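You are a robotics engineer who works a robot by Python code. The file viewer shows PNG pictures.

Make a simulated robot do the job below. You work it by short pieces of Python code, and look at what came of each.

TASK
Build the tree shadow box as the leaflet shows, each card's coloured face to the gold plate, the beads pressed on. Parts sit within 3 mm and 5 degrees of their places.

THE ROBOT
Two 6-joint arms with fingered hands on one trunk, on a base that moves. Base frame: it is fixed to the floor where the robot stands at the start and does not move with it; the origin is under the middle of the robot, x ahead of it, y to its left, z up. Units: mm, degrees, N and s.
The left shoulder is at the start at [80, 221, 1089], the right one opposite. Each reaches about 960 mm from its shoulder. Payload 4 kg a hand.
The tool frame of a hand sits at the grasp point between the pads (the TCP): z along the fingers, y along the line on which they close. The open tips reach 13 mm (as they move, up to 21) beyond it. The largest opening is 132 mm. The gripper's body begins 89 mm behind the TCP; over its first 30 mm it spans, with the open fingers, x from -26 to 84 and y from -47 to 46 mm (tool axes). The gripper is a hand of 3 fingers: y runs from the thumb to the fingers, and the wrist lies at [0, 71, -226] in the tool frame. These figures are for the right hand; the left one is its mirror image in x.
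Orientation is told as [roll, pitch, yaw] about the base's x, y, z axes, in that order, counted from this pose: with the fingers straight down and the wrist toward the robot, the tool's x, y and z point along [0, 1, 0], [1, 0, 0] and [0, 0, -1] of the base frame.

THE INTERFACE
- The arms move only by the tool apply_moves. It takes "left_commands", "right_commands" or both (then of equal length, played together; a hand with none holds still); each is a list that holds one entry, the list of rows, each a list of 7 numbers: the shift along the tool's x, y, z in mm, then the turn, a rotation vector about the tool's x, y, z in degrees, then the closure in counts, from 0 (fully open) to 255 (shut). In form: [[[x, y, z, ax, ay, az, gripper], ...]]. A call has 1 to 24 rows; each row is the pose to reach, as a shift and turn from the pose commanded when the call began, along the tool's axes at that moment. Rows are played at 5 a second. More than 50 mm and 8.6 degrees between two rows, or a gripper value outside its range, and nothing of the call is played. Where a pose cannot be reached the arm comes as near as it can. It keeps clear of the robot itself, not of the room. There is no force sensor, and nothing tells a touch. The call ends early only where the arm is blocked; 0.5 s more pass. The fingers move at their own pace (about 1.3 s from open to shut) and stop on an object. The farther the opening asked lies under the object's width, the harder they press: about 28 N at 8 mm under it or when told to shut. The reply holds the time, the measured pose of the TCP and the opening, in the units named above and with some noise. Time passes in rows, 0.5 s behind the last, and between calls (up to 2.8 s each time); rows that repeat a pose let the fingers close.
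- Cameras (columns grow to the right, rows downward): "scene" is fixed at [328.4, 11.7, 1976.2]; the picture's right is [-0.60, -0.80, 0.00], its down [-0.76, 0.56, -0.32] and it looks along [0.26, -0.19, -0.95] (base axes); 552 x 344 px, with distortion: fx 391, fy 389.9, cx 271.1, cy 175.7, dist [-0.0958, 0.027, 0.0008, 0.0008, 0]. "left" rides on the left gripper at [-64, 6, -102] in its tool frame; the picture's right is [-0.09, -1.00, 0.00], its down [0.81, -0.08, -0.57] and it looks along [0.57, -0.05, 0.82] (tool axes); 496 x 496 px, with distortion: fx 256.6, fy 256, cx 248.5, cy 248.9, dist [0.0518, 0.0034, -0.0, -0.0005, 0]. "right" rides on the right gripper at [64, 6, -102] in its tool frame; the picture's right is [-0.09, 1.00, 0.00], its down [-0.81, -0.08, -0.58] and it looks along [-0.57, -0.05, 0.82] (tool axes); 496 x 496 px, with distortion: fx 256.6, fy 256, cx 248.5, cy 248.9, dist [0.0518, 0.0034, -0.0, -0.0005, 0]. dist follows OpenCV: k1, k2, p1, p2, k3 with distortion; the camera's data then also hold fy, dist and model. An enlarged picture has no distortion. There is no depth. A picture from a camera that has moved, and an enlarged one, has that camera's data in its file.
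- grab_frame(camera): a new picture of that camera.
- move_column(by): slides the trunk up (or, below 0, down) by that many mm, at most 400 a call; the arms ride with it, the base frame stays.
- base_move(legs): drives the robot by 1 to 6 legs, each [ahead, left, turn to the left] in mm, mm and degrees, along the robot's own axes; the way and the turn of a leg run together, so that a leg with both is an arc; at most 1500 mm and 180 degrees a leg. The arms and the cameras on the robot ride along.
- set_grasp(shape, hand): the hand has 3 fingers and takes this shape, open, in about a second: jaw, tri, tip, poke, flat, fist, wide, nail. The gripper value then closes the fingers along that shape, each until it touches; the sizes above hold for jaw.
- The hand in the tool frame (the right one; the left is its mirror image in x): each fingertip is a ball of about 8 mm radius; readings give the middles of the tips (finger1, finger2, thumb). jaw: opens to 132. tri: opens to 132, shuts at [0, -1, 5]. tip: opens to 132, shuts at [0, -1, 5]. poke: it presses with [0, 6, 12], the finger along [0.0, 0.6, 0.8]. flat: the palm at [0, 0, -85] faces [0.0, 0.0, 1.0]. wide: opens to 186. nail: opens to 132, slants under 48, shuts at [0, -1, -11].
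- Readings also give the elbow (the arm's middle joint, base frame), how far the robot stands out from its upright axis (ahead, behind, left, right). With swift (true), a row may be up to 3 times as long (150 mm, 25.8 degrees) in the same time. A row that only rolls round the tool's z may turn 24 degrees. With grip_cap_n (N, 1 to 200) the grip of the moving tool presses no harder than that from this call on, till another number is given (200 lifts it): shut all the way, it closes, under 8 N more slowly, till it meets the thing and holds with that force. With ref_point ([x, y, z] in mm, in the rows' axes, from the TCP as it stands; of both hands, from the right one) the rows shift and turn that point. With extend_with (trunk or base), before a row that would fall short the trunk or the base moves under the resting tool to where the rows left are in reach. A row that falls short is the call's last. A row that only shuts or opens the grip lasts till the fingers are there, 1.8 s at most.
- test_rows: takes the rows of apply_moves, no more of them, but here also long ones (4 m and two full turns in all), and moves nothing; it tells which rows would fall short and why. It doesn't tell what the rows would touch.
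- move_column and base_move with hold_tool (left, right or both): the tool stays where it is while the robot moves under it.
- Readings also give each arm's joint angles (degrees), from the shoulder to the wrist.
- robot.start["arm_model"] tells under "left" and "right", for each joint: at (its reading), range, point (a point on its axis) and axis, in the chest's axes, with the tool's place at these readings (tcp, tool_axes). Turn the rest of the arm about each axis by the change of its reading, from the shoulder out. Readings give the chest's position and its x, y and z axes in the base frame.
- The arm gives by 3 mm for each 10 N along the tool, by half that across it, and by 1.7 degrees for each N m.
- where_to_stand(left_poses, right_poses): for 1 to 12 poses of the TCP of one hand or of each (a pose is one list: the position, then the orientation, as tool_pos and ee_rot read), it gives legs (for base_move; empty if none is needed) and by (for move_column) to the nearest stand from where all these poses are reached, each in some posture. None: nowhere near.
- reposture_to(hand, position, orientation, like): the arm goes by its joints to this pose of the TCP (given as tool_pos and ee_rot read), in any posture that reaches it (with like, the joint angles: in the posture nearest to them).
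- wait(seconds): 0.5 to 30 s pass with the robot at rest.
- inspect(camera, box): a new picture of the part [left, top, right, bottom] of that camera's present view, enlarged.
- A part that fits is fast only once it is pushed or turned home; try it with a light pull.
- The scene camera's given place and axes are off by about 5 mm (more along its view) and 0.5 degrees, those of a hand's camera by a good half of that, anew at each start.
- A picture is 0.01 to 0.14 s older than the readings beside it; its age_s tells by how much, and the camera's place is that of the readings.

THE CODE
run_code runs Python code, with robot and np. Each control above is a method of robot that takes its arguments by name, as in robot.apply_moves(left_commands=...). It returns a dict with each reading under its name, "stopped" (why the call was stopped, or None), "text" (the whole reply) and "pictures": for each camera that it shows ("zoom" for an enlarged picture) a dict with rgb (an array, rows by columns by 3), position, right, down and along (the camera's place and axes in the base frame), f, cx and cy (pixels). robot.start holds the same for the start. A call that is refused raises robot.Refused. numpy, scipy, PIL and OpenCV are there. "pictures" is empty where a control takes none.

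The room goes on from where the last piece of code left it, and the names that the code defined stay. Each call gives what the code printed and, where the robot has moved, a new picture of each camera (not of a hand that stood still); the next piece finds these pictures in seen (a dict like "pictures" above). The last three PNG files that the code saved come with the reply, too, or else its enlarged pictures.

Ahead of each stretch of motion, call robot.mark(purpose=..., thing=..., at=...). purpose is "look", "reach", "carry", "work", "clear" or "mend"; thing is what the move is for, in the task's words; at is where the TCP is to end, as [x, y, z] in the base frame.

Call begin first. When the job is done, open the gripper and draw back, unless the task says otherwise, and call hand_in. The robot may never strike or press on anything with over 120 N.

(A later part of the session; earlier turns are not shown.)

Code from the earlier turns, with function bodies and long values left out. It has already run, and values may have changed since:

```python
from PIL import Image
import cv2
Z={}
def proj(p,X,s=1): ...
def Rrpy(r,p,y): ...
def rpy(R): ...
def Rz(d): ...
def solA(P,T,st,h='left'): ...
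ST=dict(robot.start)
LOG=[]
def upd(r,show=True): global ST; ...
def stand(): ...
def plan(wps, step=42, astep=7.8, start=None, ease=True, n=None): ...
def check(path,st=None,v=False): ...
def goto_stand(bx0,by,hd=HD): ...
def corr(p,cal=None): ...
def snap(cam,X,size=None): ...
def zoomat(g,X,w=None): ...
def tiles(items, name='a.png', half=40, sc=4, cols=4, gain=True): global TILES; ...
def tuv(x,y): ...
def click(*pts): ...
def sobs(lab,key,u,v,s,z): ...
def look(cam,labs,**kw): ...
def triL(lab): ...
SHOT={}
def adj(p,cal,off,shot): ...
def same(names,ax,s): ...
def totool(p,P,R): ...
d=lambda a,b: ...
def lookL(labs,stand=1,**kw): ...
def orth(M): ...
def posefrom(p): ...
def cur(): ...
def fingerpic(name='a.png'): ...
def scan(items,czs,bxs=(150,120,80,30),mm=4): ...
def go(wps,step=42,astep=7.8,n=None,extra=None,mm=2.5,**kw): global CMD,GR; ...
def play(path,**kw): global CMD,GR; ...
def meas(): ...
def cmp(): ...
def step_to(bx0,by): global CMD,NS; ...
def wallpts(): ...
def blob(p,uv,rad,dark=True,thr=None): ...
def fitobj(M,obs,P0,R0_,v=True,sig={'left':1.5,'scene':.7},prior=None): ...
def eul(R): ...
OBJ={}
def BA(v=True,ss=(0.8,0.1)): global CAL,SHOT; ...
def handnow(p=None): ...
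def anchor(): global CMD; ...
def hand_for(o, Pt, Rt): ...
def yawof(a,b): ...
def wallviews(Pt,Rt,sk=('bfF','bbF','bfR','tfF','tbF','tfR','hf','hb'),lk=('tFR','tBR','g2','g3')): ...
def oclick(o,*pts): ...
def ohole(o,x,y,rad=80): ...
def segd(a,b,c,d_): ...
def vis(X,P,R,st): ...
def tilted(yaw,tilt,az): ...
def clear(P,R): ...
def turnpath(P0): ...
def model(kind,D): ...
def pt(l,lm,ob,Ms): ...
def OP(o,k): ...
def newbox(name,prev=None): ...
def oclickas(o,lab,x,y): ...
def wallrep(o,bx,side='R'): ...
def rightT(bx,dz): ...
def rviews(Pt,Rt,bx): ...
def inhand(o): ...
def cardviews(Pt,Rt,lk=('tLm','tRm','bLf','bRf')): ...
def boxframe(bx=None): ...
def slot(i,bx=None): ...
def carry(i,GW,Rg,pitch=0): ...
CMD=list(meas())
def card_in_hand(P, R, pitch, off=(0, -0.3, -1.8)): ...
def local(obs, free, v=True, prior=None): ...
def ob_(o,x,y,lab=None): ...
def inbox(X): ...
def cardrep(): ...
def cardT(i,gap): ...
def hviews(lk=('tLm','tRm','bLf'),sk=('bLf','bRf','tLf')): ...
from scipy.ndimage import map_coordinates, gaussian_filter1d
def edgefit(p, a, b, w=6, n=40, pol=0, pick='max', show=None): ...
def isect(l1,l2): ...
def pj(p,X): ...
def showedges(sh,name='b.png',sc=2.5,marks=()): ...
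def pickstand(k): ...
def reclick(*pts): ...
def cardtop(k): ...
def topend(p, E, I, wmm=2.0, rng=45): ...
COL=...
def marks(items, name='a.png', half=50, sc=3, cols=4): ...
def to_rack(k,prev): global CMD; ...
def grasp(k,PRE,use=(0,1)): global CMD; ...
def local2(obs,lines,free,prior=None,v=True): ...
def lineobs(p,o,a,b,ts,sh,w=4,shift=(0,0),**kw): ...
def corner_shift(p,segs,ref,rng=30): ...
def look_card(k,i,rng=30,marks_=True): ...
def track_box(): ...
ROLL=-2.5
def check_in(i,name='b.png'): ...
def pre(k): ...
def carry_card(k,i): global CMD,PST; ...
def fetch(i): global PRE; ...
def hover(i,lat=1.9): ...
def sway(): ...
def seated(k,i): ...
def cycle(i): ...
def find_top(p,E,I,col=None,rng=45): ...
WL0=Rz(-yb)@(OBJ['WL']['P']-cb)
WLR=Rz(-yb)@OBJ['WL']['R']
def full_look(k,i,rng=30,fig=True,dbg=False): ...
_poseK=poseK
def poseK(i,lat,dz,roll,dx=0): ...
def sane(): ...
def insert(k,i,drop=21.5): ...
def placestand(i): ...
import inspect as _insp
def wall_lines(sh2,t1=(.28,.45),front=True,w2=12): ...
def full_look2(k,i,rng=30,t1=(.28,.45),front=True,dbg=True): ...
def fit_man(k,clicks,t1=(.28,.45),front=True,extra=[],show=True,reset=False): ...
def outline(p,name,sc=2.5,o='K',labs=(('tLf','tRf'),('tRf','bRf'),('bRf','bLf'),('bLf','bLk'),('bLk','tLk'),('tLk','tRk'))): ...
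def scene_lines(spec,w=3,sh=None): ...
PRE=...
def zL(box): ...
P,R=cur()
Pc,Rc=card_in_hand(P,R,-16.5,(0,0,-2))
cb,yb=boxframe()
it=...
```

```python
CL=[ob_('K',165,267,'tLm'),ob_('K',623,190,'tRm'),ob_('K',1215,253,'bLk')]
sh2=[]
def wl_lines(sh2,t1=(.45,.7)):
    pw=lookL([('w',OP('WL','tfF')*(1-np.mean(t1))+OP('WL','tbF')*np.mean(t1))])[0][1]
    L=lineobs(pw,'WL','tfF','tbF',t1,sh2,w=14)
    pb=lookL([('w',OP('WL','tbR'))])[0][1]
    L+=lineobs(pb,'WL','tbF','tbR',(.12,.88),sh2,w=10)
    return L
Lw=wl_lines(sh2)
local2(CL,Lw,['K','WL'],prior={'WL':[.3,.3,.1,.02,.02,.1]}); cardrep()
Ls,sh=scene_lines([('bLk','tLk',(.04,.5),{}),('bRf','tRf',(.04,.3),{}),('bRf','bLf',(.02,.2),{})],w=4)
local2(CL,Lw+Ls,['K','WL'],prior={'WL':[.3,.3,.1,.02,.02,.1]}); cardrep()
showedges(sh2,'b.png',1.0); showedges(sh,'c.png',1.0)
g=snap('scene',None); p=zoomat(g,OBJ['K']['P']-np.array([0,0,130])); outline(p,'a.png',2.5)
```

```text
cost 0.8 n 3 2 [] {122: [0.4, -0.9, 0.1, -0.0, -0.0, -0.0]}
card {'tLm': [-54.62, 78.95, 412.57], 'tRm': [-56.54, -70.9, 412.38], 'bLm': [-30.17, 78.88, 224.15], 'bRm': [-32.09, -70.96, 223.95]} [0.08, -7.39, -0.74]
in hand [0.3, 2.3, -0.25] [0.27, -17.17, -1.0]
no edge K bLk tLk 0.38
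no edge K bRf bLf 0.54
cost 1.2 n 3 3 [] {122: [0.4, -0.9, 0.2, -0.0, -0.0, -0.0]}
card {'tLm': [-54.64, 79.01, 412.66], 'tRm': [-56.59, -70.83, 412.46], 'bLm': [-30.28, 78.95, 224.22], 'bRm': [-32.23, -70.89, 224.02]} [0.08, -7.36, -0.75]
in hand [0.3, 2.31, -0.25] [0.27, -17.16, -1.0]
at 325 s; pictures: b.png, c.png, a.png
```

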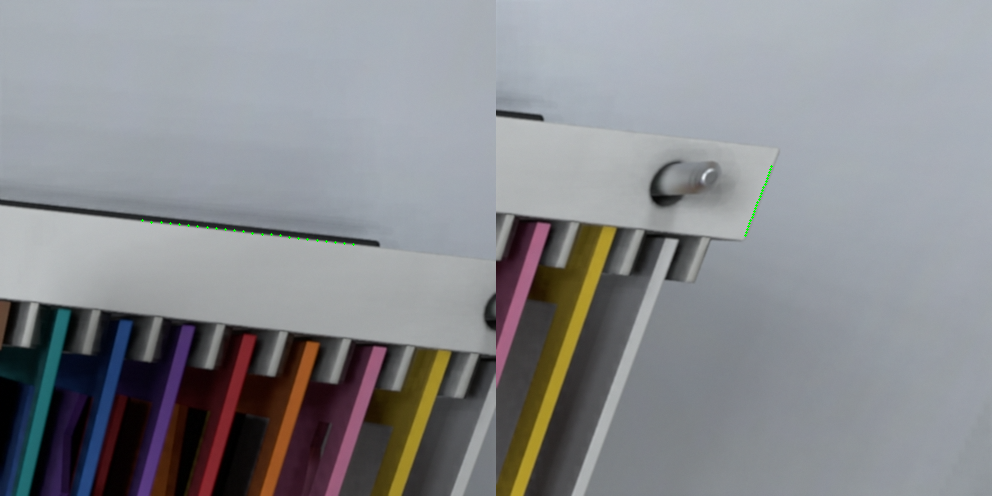

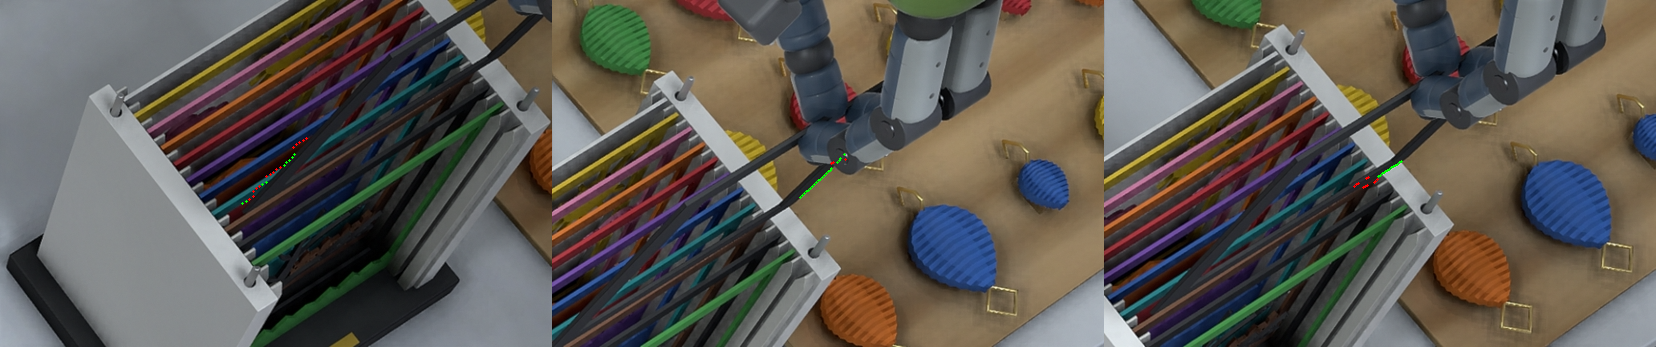

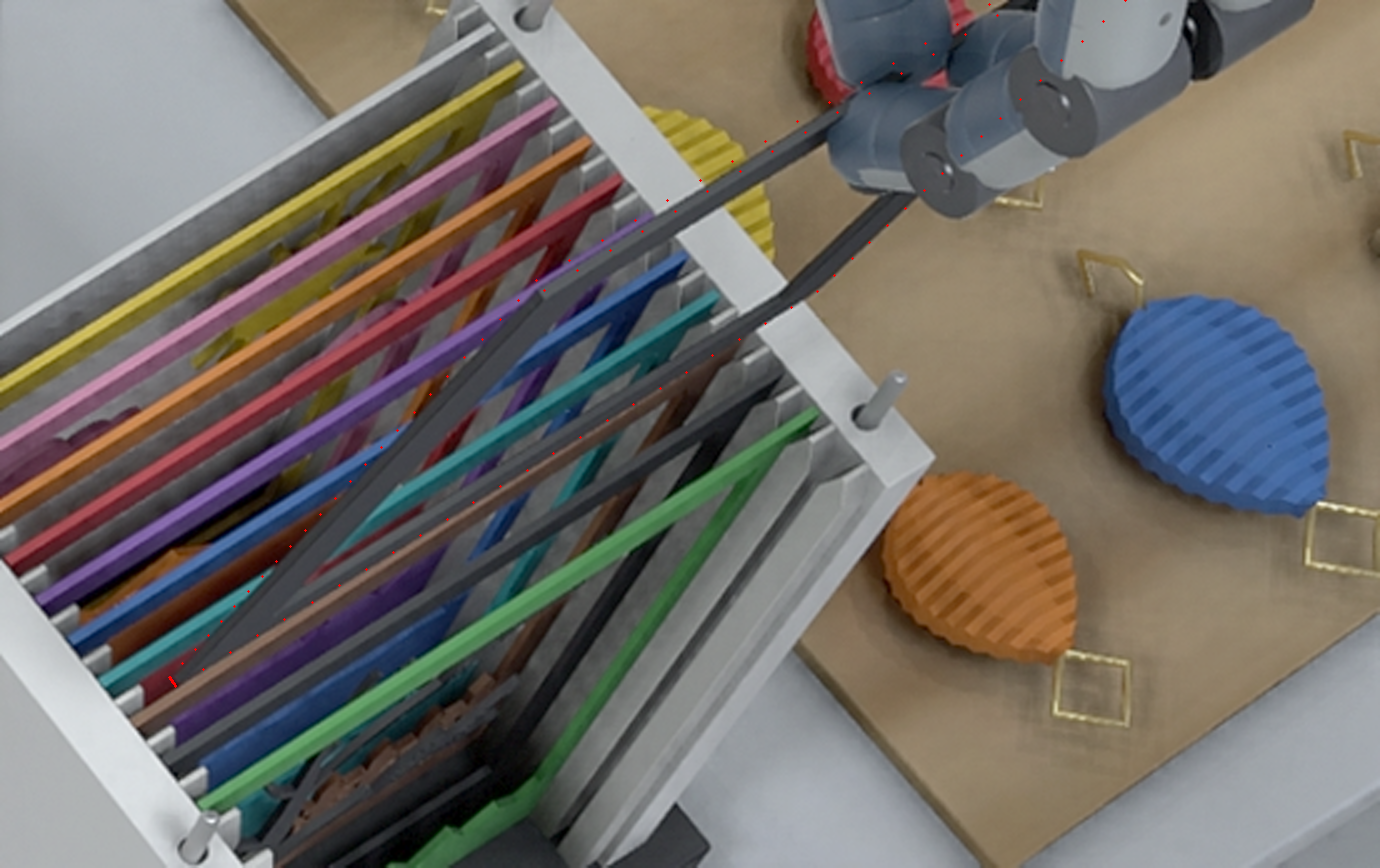

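```python
CMD0=list(CMD); anchor(); K=dict(OBJ['K'])
for l_,z_,f_ in [(1.9,3,1),(.7,-34,0),(.7,-100,0),(.7,-170,0)]:
    Ph,Rh=hand_for(K,*poseK(11,l_,z_,ROLL*f_)); m,q,el=solA(Ph,Rh,stand()); print(Ph.round(1),eul(Rh) if 0 else rpy(Rh),round(m,1),np.round(q,1))
for pch in (-9,-17.2):
    R_=Rrpy(0,pch,176.5); print(pch,'thumb',(R_@np.array([0,-16,4])).round(1),'finger',(R_@np.array([0,15.5,5])).round(1),'shut thumb',(R_@np.array([0,-5.5,2.6])).round(1),'thumb joint',(R_@np.array([0,-40,-12])).round(1))
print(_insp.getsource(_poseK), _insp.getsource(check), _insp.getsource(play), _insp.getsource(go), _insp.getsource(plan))
CMD=CMD0
```

```text
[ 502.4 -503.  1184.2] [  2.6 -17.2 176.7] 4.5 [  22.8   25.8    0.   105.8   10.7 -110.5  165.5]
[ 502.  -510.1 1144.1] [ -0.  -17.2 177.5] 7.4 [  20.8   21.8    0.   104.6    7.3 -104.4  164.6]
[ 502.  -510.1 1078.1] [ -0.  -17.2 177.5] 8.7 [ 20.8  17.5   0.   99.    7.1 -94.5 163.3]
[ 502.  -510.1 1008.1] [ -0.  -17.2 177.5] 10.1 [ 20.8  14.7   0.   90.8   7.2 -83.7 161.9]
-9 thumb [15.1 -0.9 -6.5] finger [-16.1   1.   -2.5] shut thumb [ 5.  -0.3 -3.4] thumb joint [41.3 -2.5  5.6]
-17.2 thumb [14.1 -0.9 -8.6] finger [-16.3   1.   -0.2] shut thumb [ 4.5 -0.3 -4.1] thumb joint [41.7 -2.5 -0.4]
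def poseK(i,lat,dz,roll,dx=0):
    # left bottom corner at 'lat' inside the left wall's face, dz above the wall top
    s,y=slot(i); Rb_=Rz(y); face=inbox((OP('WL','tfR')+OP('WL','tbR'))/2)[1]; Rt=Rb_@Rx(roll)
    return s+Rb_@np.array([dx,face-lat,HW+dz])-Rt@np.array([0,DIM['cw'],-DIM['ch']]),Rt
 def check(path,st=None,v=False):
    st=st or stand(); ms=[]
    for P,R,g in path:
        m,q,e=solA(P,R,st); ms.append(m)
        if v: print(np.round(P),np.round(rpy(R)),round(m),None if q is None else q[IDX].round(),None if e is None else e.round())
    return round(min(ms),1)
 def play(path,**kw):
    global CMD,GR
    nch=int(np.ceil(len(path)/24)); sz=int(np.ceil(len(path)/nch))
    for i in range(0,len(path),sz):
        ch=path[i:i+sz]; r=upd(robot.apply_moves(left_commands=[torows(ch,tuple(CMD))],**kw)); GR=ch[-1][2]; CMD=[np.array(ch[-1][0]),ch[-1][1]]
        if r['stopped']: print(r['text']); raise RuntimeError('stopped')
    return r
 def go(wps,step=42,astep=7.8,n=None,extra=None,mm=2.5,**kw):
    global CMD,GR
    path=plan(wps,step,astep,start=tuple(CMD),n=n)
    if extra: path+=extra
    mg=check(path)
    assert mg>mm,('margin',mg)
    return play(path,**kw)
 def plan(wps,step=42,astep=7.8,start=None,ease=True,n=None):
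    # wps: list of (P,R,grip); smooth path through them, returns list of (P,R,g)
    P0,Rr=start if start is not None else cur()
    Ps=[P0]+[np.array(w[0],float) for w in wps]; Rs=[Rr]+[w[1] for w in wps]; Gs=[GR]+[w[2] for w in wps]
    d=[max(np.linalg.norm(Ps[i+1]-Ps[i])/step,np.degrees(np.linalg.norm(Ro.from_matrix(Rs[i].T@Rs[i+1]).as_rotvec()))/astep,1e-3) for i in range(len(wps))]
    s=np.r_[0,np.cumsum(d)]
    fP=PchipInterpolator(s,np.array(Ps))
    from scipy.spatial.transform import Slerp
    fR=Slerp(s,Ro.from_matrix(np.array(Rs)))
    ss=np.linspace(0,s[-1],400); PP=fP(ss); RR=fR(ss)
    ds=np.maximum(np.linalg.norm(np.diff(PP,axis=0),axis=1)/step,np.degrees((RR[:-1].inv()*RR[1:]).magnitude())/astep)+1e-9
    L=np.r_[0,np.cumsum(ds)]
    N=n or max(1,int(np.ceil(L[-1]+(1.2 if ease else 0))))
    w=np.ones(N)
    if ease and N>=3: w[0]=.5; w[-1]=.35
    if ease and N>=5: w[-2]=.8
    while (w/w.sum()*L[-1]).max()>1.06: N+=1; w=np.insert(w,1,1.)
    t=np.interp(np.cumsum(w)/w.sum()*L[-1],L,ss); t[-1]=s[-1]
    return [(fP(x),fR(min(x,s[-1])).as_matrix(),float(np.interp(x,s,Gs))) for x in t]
at 325 s; pictures: none, as the robot has not moved
```

```python
anchor(); K=dict(OBJ['K']); rel=(CMD[1].T@(K['P']-CMD[0]),CMD[1].T@K['R'])
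Pt,Rt=poseK(11,1.9,5,ROLL); Ph,Rh=hand_for(K,Pt,Rt); dz=CMD[0][2]-Ph[2]; print(dz)
CMD[0]=CMD[0]-sway()
go([(Ph+[0,0,16],Rh,255),(Ph,Rh,255)],step=12,astep=3,mm=1.5); cmp()
P,R=cur(); OBJ['K']=dict(kind='card',P=P+R@rel[0],R=R@rel[1]); track_box()
it=lookL([('tLm',OP('K','tLm')),('tRm',OP('K','tRm')),('bLk',OP('K','bLk'))])+look('scene',[('bLf',OP('K','bLf')),('bRf',OP('K','bRf')),('tLf',OP('K','tLf'))]); tiles(it,'a.png',half=80,sc=3,cols=3)
```

```text
24.059914178710187
t 326.7 stop None P [503.0, -503.0, 1188.0] R [2.3, -17.2, 176.8] op 0.1 q [22.9, 26.2, 0.0, 106.6, 10.7, -111.5, 165.4] base [-49.9, -856.0, -4.8] chest [-48.0, -856.5, 1541.4]
cmd [ 502.4 -503.  1186.2] [2.59, -17.19, 176.71] cam [ 501.9 -502.5 1186.2] [2.3, -17.25, 176.77] read [503.0, -503.0, 1188.0] [2.3, -17.2, 176.8]
box moved [0.0, 0.01, 0.0] total [11.3, -1.5, 0.0] -3.48
at 327 s; pictures: scene, left, a.png
```

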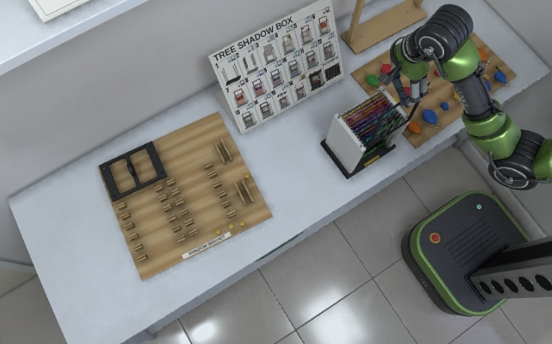

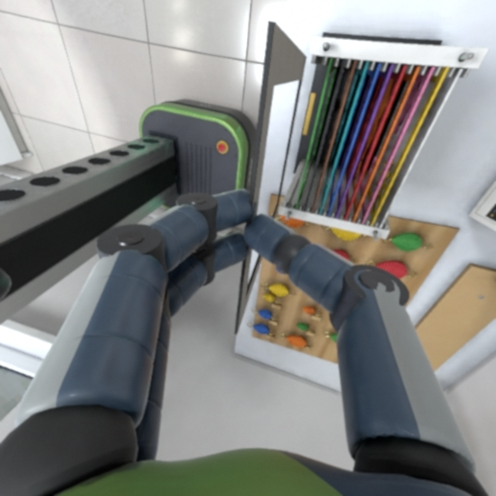

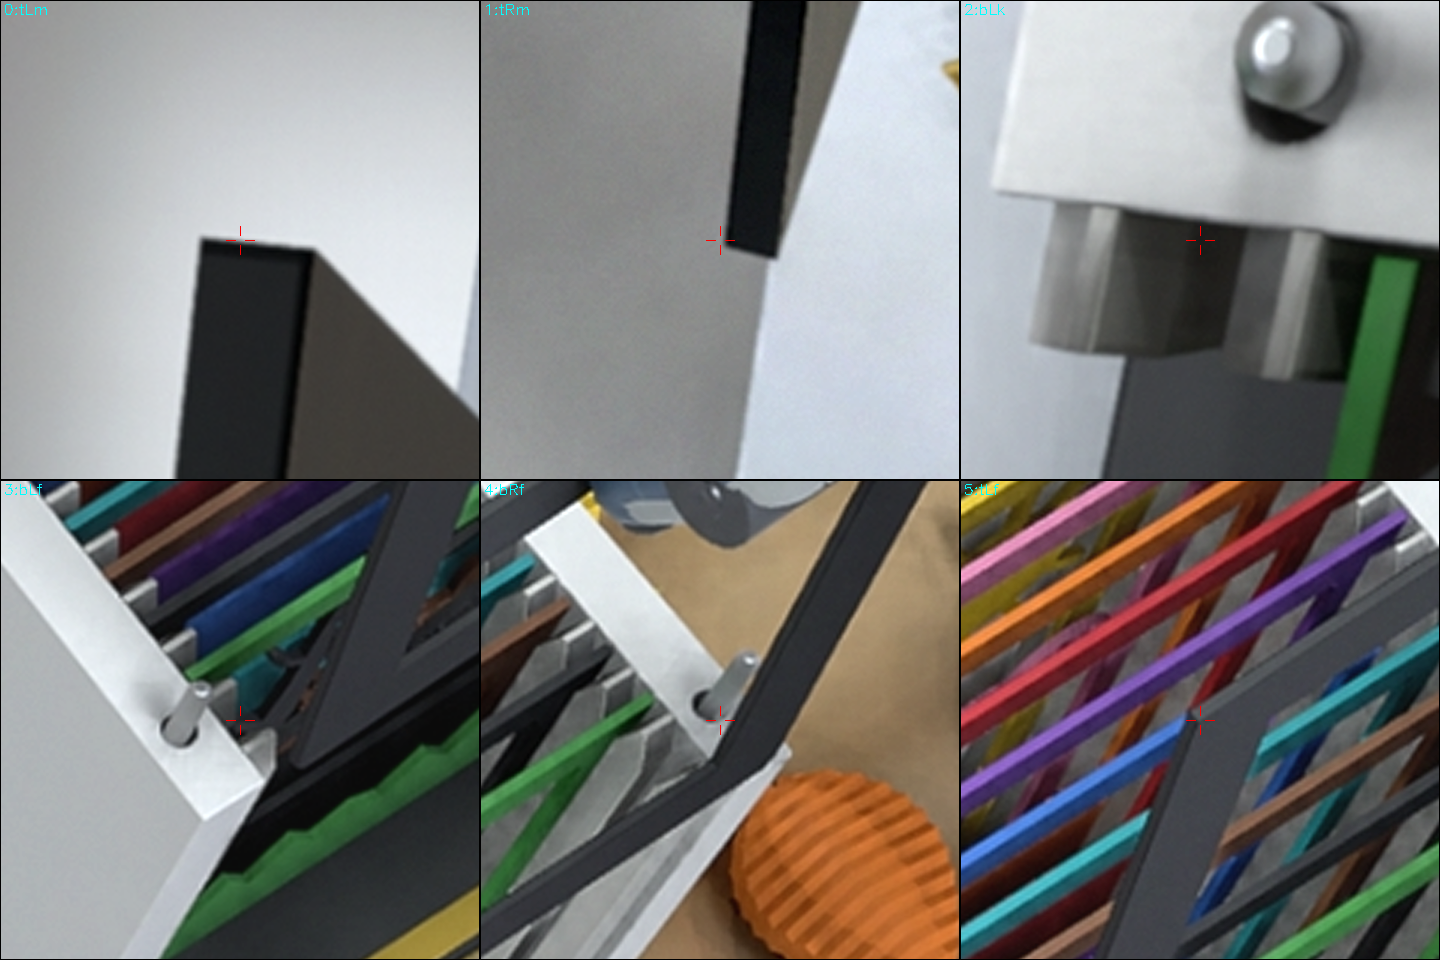

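```python
print(ST['left_fingertips'])
CLs=[ob_('K',258,243,'tLm'),ob_('K',751,251,'tRm')]
SC=[ob_('K',300,769,'bLf')]
P,R=cur(); Pc,Rc=card_in_hand(P,R,-13.3,(0.3,2,-.3)); OBJ['K']=dict(kind='card',P=Pc,R=Rc@Rz(-.7))
it=lookL([('bLk',OP('K','bLk'))]); tiles(it,'b.png',half=120,sc=3,cols=1)
```

```text
[[-11.9, 7.4, 4.8], [12.6, 6.7, 5.2], [0.3, -4.7, 2.9]]
at 327 s; pictures: b.png
```

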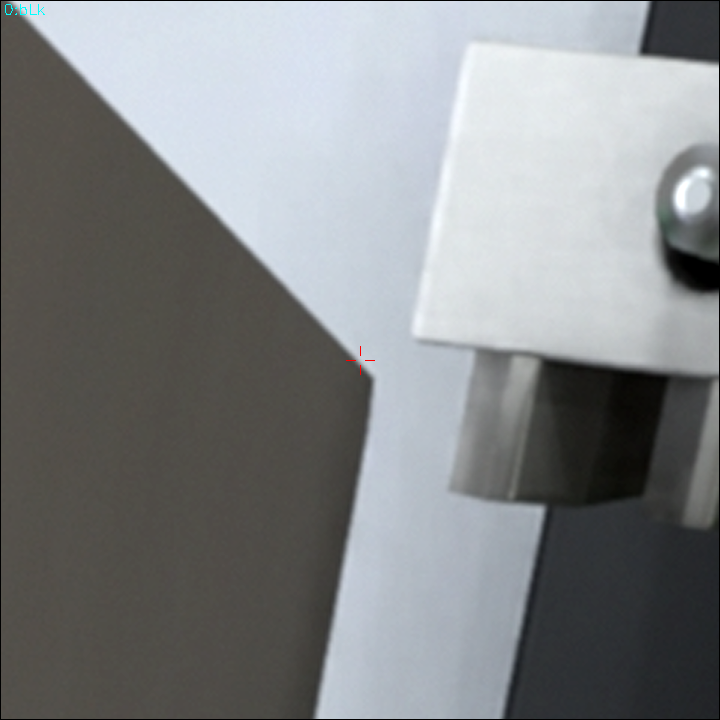

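```python
def fit_frame(show=True):
    cb,yb=boxframe(); OBJ['WL']=dict(kind='wall',P=cb+Rz(yb)@WL0,R=Rz(yb)@WLR); obs=[]; sh2=[]; T=[]
    for lab in('tLm','tRm'):
        E=OP('K',lab); p=lookL([(lab,E)])[0][1]; uv=find_top(p,E,OBJ['K']['P'],COL['frame']); T.append((lab,p,E,uv)); obs.append((('K',lab),p,uv))
    p=lookL([('c',OP('K','bLk'))])[0][1]
    L=lineobs(p,'K','tLk','bLk',(.35,.85),sh2,w=16)+lineobs(p,'K','bLk','bRk',(.05,.22),sh2,w=16)
    Lw=wl_lines(sh2)
    local2(obs,L+Lw,['K','WL'],prior={'WL':[.3,.3,.1,.02,.02,.1]}); cardrep()
    Ls,sh=scene_lines([('bLk','tLk',(.04,.5),{}),('bRf','tRf',(.04,.3),{}),('bRf','bLf',(.04,.3),{})],w=4)
    local2(obs,L+Lw+Ls,['K','WL'],prior={'WL':[.3,.3,.1,.02,.02,.1]}); cardrep()
    if show:
        showedges(sh2,'b.png',.8); g=snap('scene',None); p=zoomat(g,OBJ['K']['P']-np.array([0,0,130])); outline(p,'a.png',2.2)
fit_frame()
```

```text
cost 0.4 n 2 4 [] {123: [0.7, -0.3, 0.2, -0.0, -0.0, -0.0]}
card {'tLm': [-54.26, 81.97, 387.0], 'tRm': [-53.53, -67.8, 391.96], 'bLm': [-69.54, 75.62, 197.72], 'bRm': [-68.8, -74.15, 202.68]} [-1.9, 4.62, 0.13]
in hand [0.41, 1.58, -0.95] [0.5, -12.58, -0.64]
cost 20.9 n 2 7 [(('K', 'bLk', 'tLk'), 's', [-0.1, -1.4])] {123: [0.1, -1.2, 1.6, 0.0, -0.1, 0.6]}
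card {'tLm': [-54.81, 80.85, 388.27], 'tRm': [-52.28, -68.9, 393.25], 'bLm': [-69.62, 74.31, 198.96], 'bRm': [-67.09, -75.44, 203.93]} [-1.91, 4.5, 0.82]
in hand [0.39, 1.53, -0.94] [0.45, -12.62, -0.57]
at 327 s; pictures: b.png, a.png
```

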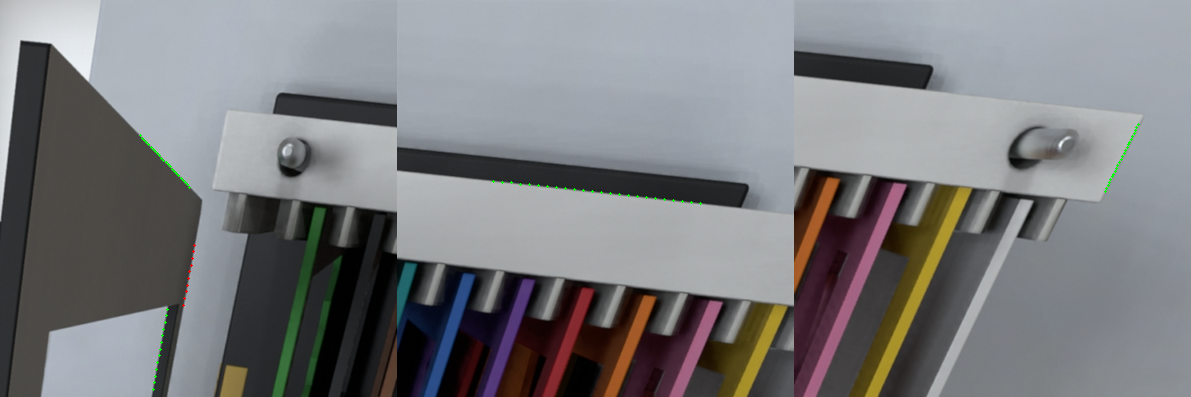

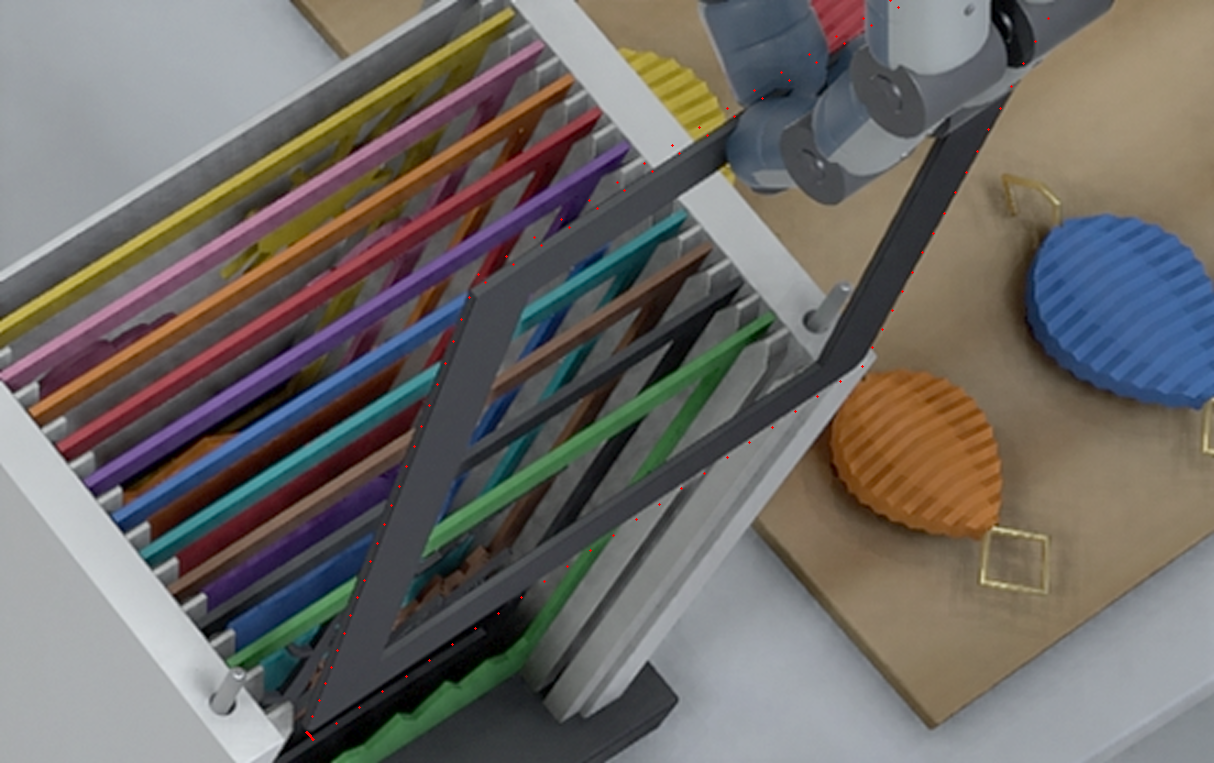

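```python
def fit_frame(show=True,bot=True):
    cb,yb=boxframe(); OBJ['WL']=dict(kind='wall',P=cb+Rz(yb)@WL0,R=Rz(yb)@WLR); obs=[]; sh2=[]; T=[]
    for lab in('tLm','tRm'):
        E=OP('K',lab); p=lookL([(lab,E)])[0][1]; uv=find_top(p,E,OBJ['K']['P'],COL['frame']); T.append((lab,p,E,uv)); obs.append((('K',lab),p,uv))
    p=lookL([('c',OP('K','bLk'))])[0][1]
    L=lineobs(p,'K','tLk','bLk',(.25,.75),sh2,w=16)
    if bot: L+=lineobs(p,'K','bLk','bRk',(.05,.22),sh2,w=22,pick='first')
    Lw=wl_lines(sh2)
    local2(obs,L+Lw,['K','WL'],prior={'WL':[.3,.3,.1,.02,.02,.1]}); cardrep()
    Ls,sh=scene_lines([('bLk','tLk',(.04,.5),{}),('bRf','tRf',(.04,.3),{}),('bRf','bLf',(.04,.3),{})],w=4)
    local2(obs,L+Lw+Ls,['K','WL'],prior={'WL':[.3,.3,.1,.02,.02,.1]}); cardrep()
    if show:
        showedges(sh2,'b.png',.8); g=snap('scene',None); p=zoomat(g,OBJ['K']['P']-np.array([0,0,130])); outline(p,'a.png',2.2)
SHOT.pop(('left',len(LOG)),None); P,R=cur(); Pc,Rc=card_in_hand(P,R,-13.3,(0.3,1.6,-.9)); OBJ['K']=dict(kind='card',P=Pc,R=Rc@Rz(-.7))
fit_frame()
```

```text
cost 0.4 n 2 4 [] {123: [0.7, -0.3, 0.2, -0.0, -0.0, -0.0]}
card {'tLm': [-54.61, 82.06, 385.61], 'tRm': [-53.62, -67.66, 392.09], 'bLm': [-66.76, 73.77, 196.17], 'bRm': [-65.77, -75.95, 202.66]} [-2.49, 3.68, 0.22]
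in hand [0.26, 1.6, -0.28] [-0.1, -13.52, -0.59]
no edge K bLk tLk 0.42
cost 1.4 n 2 6 [] {123: [0.2, -0.3, 0.4, -0.0, -0.0, -0.1]}
card {'tLm': [-55.03, 82.09, 385.85], 'tRm': [-54.22, -67.62, 392.29], 'bLm': [-67.24, 73.88, 196.42], 'bRm': [-66.43, -75.83, 202.86]} [-2.47, 3.69, 0.15]
in hand [0.26, 1.61, -0.27] [-0.09, -13.5, -0.6]
at 327 s; pictures: b.png, a.png
```

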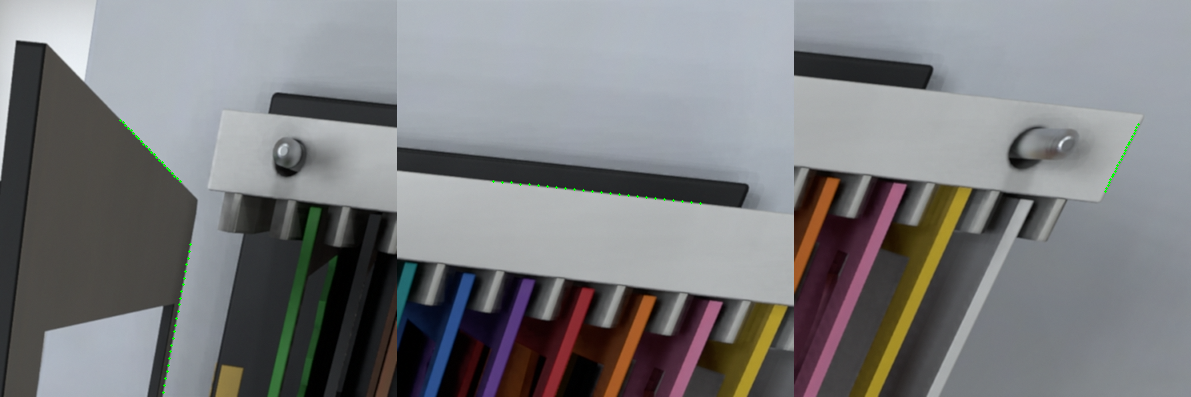

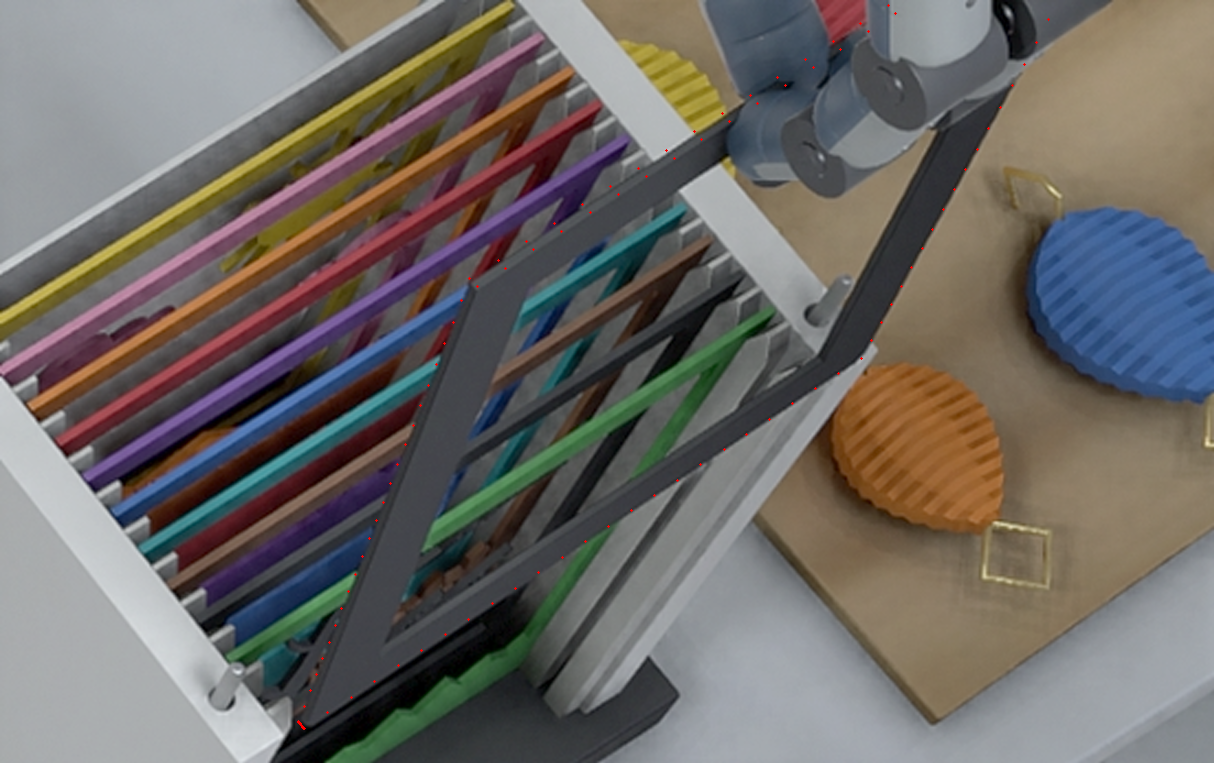

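```python
anchor(); K=dict(OBJ['K']); rel=(CMD[1].T@(K['P']-CMD[0]),CMD[1].T@K['R'])
Pt,Rt=poseK(11,1.9,3,ROLL); Ph,Rh=hand_for(K,Pt,Rt)
go([(Ph,Rh,255)],step=12,astep=1.6,mm=1.5); cmp()
P,R=cur(); OBJ['K']=dict(kind='card',P=P+R@rel[0],R=R@rel[1]); track_box(); fit_frame(bot=False); print(ST['left_fingertips'])
```

```text
t 327.9 stop None P [501.5, -503.6, 1185.3] R [2.4, -13.6, 176.5] op 0.1 q [23.7, 24.1, 0.0, 109.4, 12.3, -108.8, 165.3] base [-49.9, -856.0, -4.8] chest [-48.1, -856.5, 1541.3]
cmd [ 501.8 -503.1 1184.5] [2.34, -13.51, 176.56] cam [ 502.2 -502.  1183.5] [2.46, -13.6, 176.71] read [501.5, -503.6, 1185.3] [2.4, -13.6, 176.5]
box moved [0.0, 0.0, 0.0] total [11.3, -1.5, 0.0] -3.48
cost 0.6 n 2 3 [] {124: [0.3, -0.9, 0.1, -0.0, -0.0, 0.0]}
card {'tLm': [-54.17, 82.01, 381.24], 'tRm': [-53.85, -67.62, 389.38], 'bLm': [-56.62, 71.69, 191.53], 'bRm': [-56.3, -77.95, 199.68]} [-3.11, 0.74, 0.08]
in hand [0.14, 1.28, 0.31] [-0.53, -12.82, -0.67]
no edge K bLk tLk 0.29
no edge K bRf bLf 0.54
cost 1.3 n 2 4 [] {124: [0.0, -0.9, 0.4, -0.0, -0.0, -0.0]}
card {'tLm': [-54.19, 81.93, 382.97], 'tRm': [-54.21, -67.78, 389.5], 'bLm': [-59.29, 73.66, 193.22], 'bRm': [-59.32, -76.05, 199.74]} [-2.5, 1.54, -0.08]
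in hand [0.3, 1.33, -0.38] [0.1, -12.0, -0.78]
[[-11.8, 6.3, 4.5], [12.6, 6.7, 5.2], [0.0, -5.6, 3.8]]
at 328 s; pictures: scene, left, b.png, a.png
```

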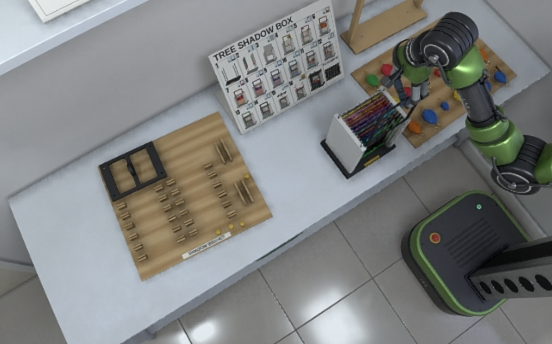

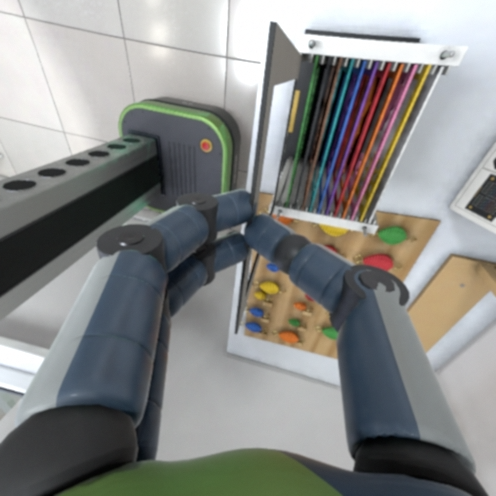

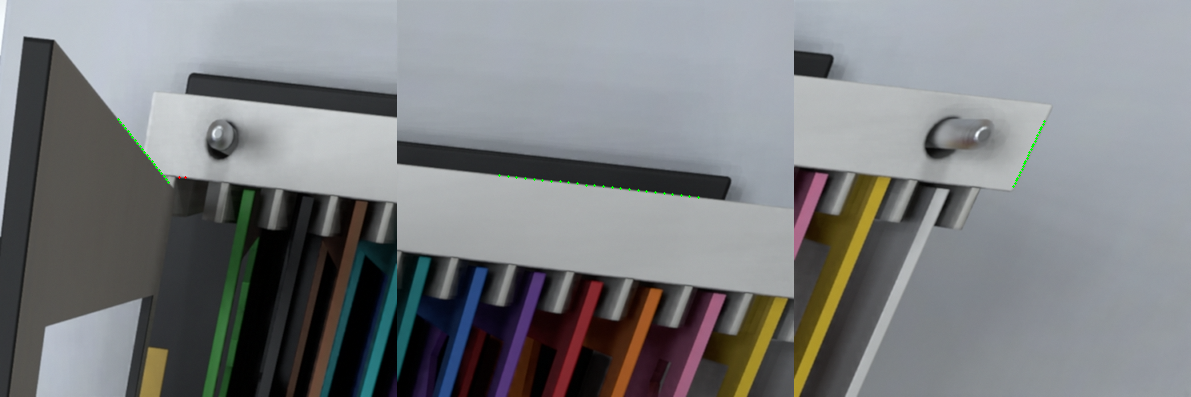

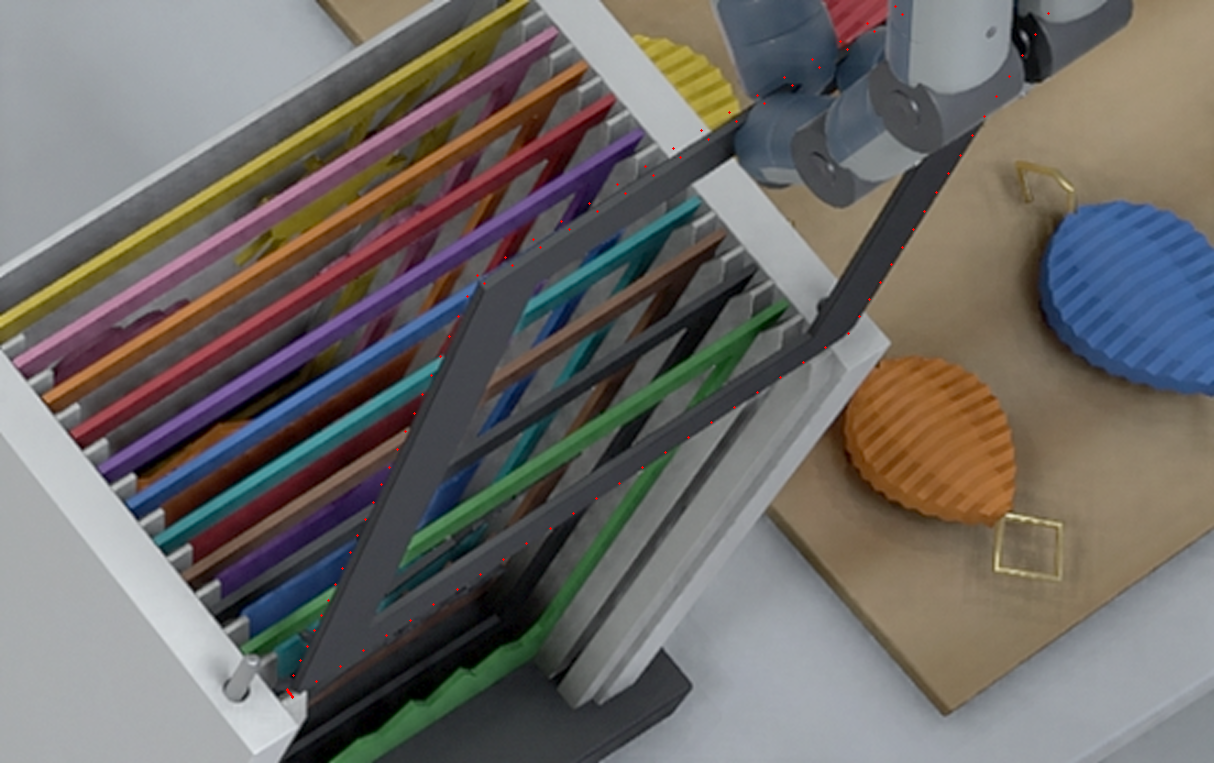

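```python
Ph0,Rh0=handnow(); K=dict(OBJ['K']); rel=(Rh0.T@(K['P']-Ph0),Rh0.T@K['R'])
upd(robot.wait(seconds=2)); P,R=cur(); OBJ['K']=dict(kind='card',P=P+R@rel[0],R=R@rel[1]); fit_frame(bot=False); print(ST['left_fingertips'])
```

```text
t 329.9 stop None P [501.5, -503.7, 1185.1] R [2.4, -13.6, 176.5] op 0.1 q [23.7, 24.1, 0.0, 109.4, 12.3, -108.7, 165.3] base [-49.9, -856.0, -4.8] chest [-48.0, -856.5, 1541.3]
no edge K tLk bLk 0.17
cost 0.6 n 2 2 [] {125: [0.4, -0.9, 0.1, -0.0, -0.0, -0.0]}
card {'tLm': [-52.81, 81.85, 382.45], 'tRm': [-53.03, -67.86, 389.07], 'bLm': [-58.07, 73.47, 192.7], 'bRm': [-58.3, -76.23, 199.32]} [-2.53, 1.58, -0.16]
in hand [0.28, 0.38, -0.54] [0.12, -11.98, -0.86]
no edge K bLk tLk 0.33
no edge K bRf tRf 0.54
no edge K bRf bLf 0.38
cost 0.5 n 2 2 [] {125: [0.3, -0.8, 0.1, -0.0, -0.0, -0.0]}
card {'tLm': [-52.83, 81.91, 382.44], 'tRm': [-53.06, -67.8, 389.05], 'bLm': [-58.1, 73.54, 192.7], 'bRm': [-58.32, -76.17, 199.31]} [-2.53, 1.58, -0.16]
in hand [0.28, 0.38, -0.54] [0.12, -11.98, -0.86]
[[-11.8, 6.3, 4.5], [11.9, 6.4, 4.1], [0.0, -5.6, 3.8]]
at 330 s; pictures: scene, b.png, a.png
```

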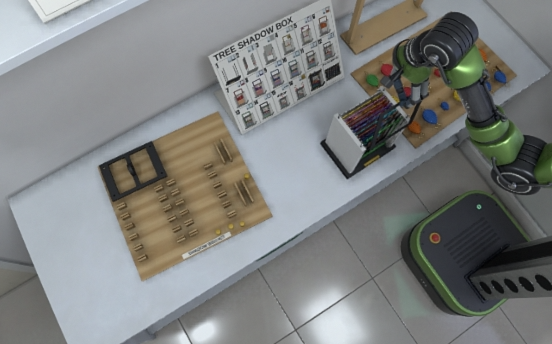

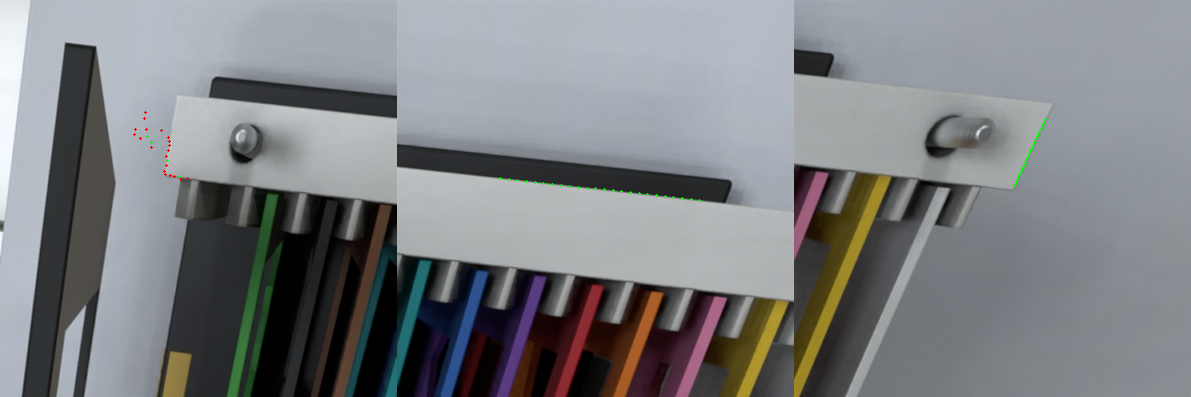

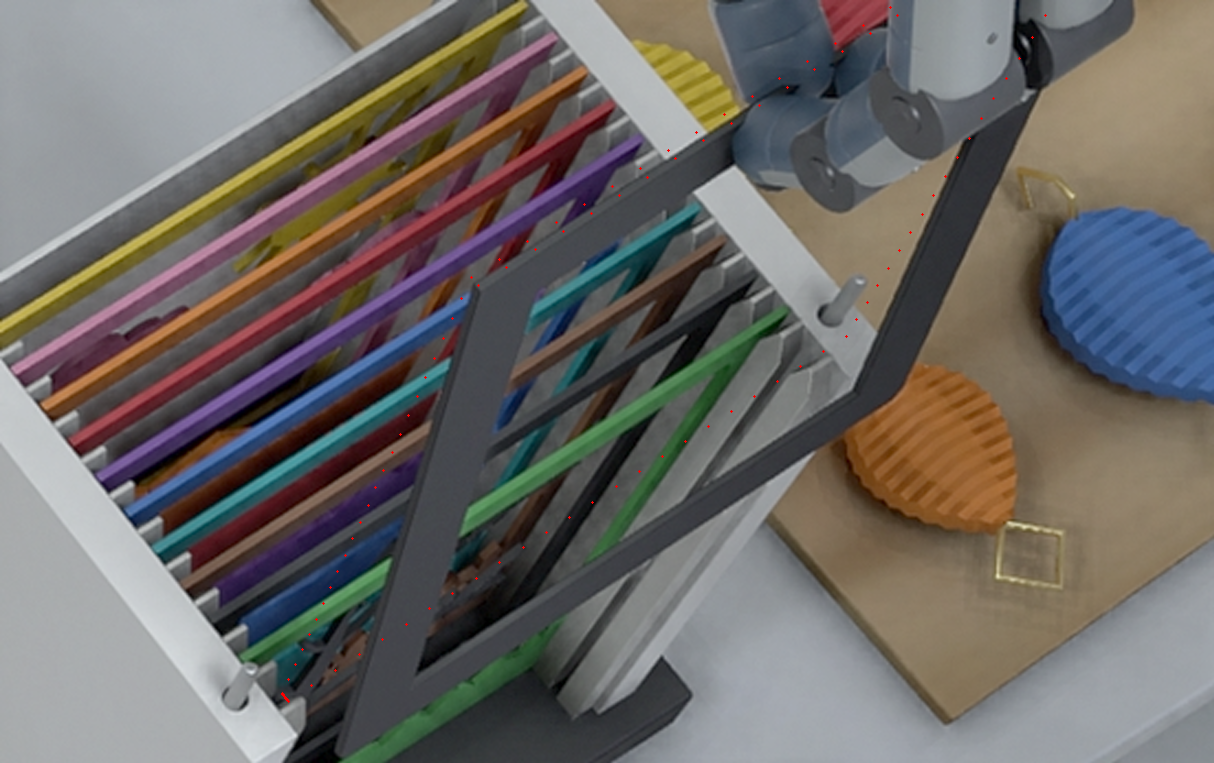

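```python
def pitch_est():
    # pitch of the card in the hand from the left edge's direction in the hand camera
    P,R=cur(); p=lookL([('c',OP('K','tLm'))])[0][1]; im=p['rgb'].astype(float); best=[]
    t=R.T@(OBJ['K']['P']-P)
    for pc in np.arange(-25,12,.25):
        Pc,Rc=card_in_hand(P,R,pc,(.25,.5-(pc+9)*.14,-.4)); Rc=Rc@Rz(-.7); s=0
        g=snapG; 
        pts=np.array([Pc+Rc@np.array([1,y,-190]) for y in np.linspace(72,30,20)]); uv=proj(corr(g),pts)
        a=map_coordinates(grayG,[uv[:,1],uv[:,0]+1],order=1); b=map_coordinates(grayG,[uv[:,1],uv[:,0]-1],order=1); best.append((np.mean(a-b),pc))
    return sorted(best)[::-1][:3]
def refit_pitch(pc):
    P,R=cur(); Pc,Rc=card_in_hand(P,R,pc,(.25,.5-(pc+9)*.14,-.4)); OBJ['K']=dict(kind='card',P=Pc,R=Rc@Rz(-.7))
snapG=snap('left',None); grayG=snapG['rgb'].astype(float).mean(2); pe=pitch_est(); print(pe); refit_pitch(pe[0][1]); fit_frame(show=False)
upd(robot.wait(seconds=2)); snapG=snap('left',None); grayG=snapG['rgb'].astype(float).mean(2); pe=pitch_est(); print(pe); refit_pitch(pe[0][1]); fit_frame(); print(ST['left_fingertips'])
```

```text
[(np.float64(77.21457246537412), np.float64(-7.0)), (np.float64(76.65535995225147), np.float64(-6.75)), (np.float64(64.75986418711389), np.float64(-5.0))]
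cost 0.8 n 2 4 [] {125: [0.4, -0.9, 0.1, -0.0, -0.0, -0.0]}
card {'tLm': [-52.74, 81.82, 382.81], 'tRm': [-53.03, -67.91, 389.04], 'bLm': [-74.58, 74.01, 194.23], 'bRm': [-74.87, -75.71, 200.46]} [-2.4, 6.59, -0.39]
in hand [0.32, 0.38, -0.71] [0.26, -6.96, -0.86]
no edge K bLk tLk 0.46
cost 2.0 n 2 6 [] {125: [-0.3, -0.8, 0.9, -0.0, -0.0, -0.1]}
card {'tLm': [-53.34, 81.83, 383.51], 'tRm': [-53.83, -67.89, 389.78], 'bLm': [-75.21, 74.01, 194.93], 'bRm': [-75.71, -75.72, 201.2]} [-2.41, 6.6, -0.47]
in hand [0.32, 0.4, -0.67] [0.24, -6.95, -0.88]
t 331.9 stop None P [501.5, -503.7, 1185.0] R [2.4, -13.6, 176.5] op 0.1 q [23.7, 24.1, 0.0, 109.4, 12.3, -108.7, 165.3] base [-49.9, -856.0, -4.8] chest [-48.0, -856.5, 1541.3]
[(np.float64(108.11546346265693), np.float64(-5.5)), (np.float64(102.17189707699772), np.float64(-5.75)), (np.float64(68.02452203607804), np.float64(-5.25))]
cost 1.9 n 2 4 [] {126: [0.4, -0.9, 0.1, -0.0, -0.0, -0.0]}
card {'tLm': [-49.5, 80.98, 397.39], 'tRm': [-52.65, -68.57, 388.25], 'bLm': [-75.81, 93.02, 209.6], 'bRm': [-78.96, -56.53, 200.46]} [3.53, 8.02, -0.71]
in hand [1.39, 0.25, -7.81] [6.27, -5.52, -1.12]
no edge K bLk tLk 0.33
no edge K bRf tRf 0.5
no edge K bRf bLf 0.33
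cost 0.7 n 2 4 [] {126: [0.3, -0.8, 0.1, -0.0, -0.0, -0.0]}
card {'tLm': [-48.58, 80.67, 403.66], 'tRm': [-52.66, -68.35, 388.35], 'bLm': [-74.78, 100.61, 216.53], 'bRm': [-78.86, -48.41, 201.22]} [5.92, 8.05, -0.74]
in hand [1.63, 0.52, -11.01] [8.66, -5.49, -1.14]
[[-11.9, 4.6, 3.8], [11.9, 6.4, 4.1], [0.8, -6.3, 4.5]]
at 332 s; pictures: scene, b.png, a.png
```

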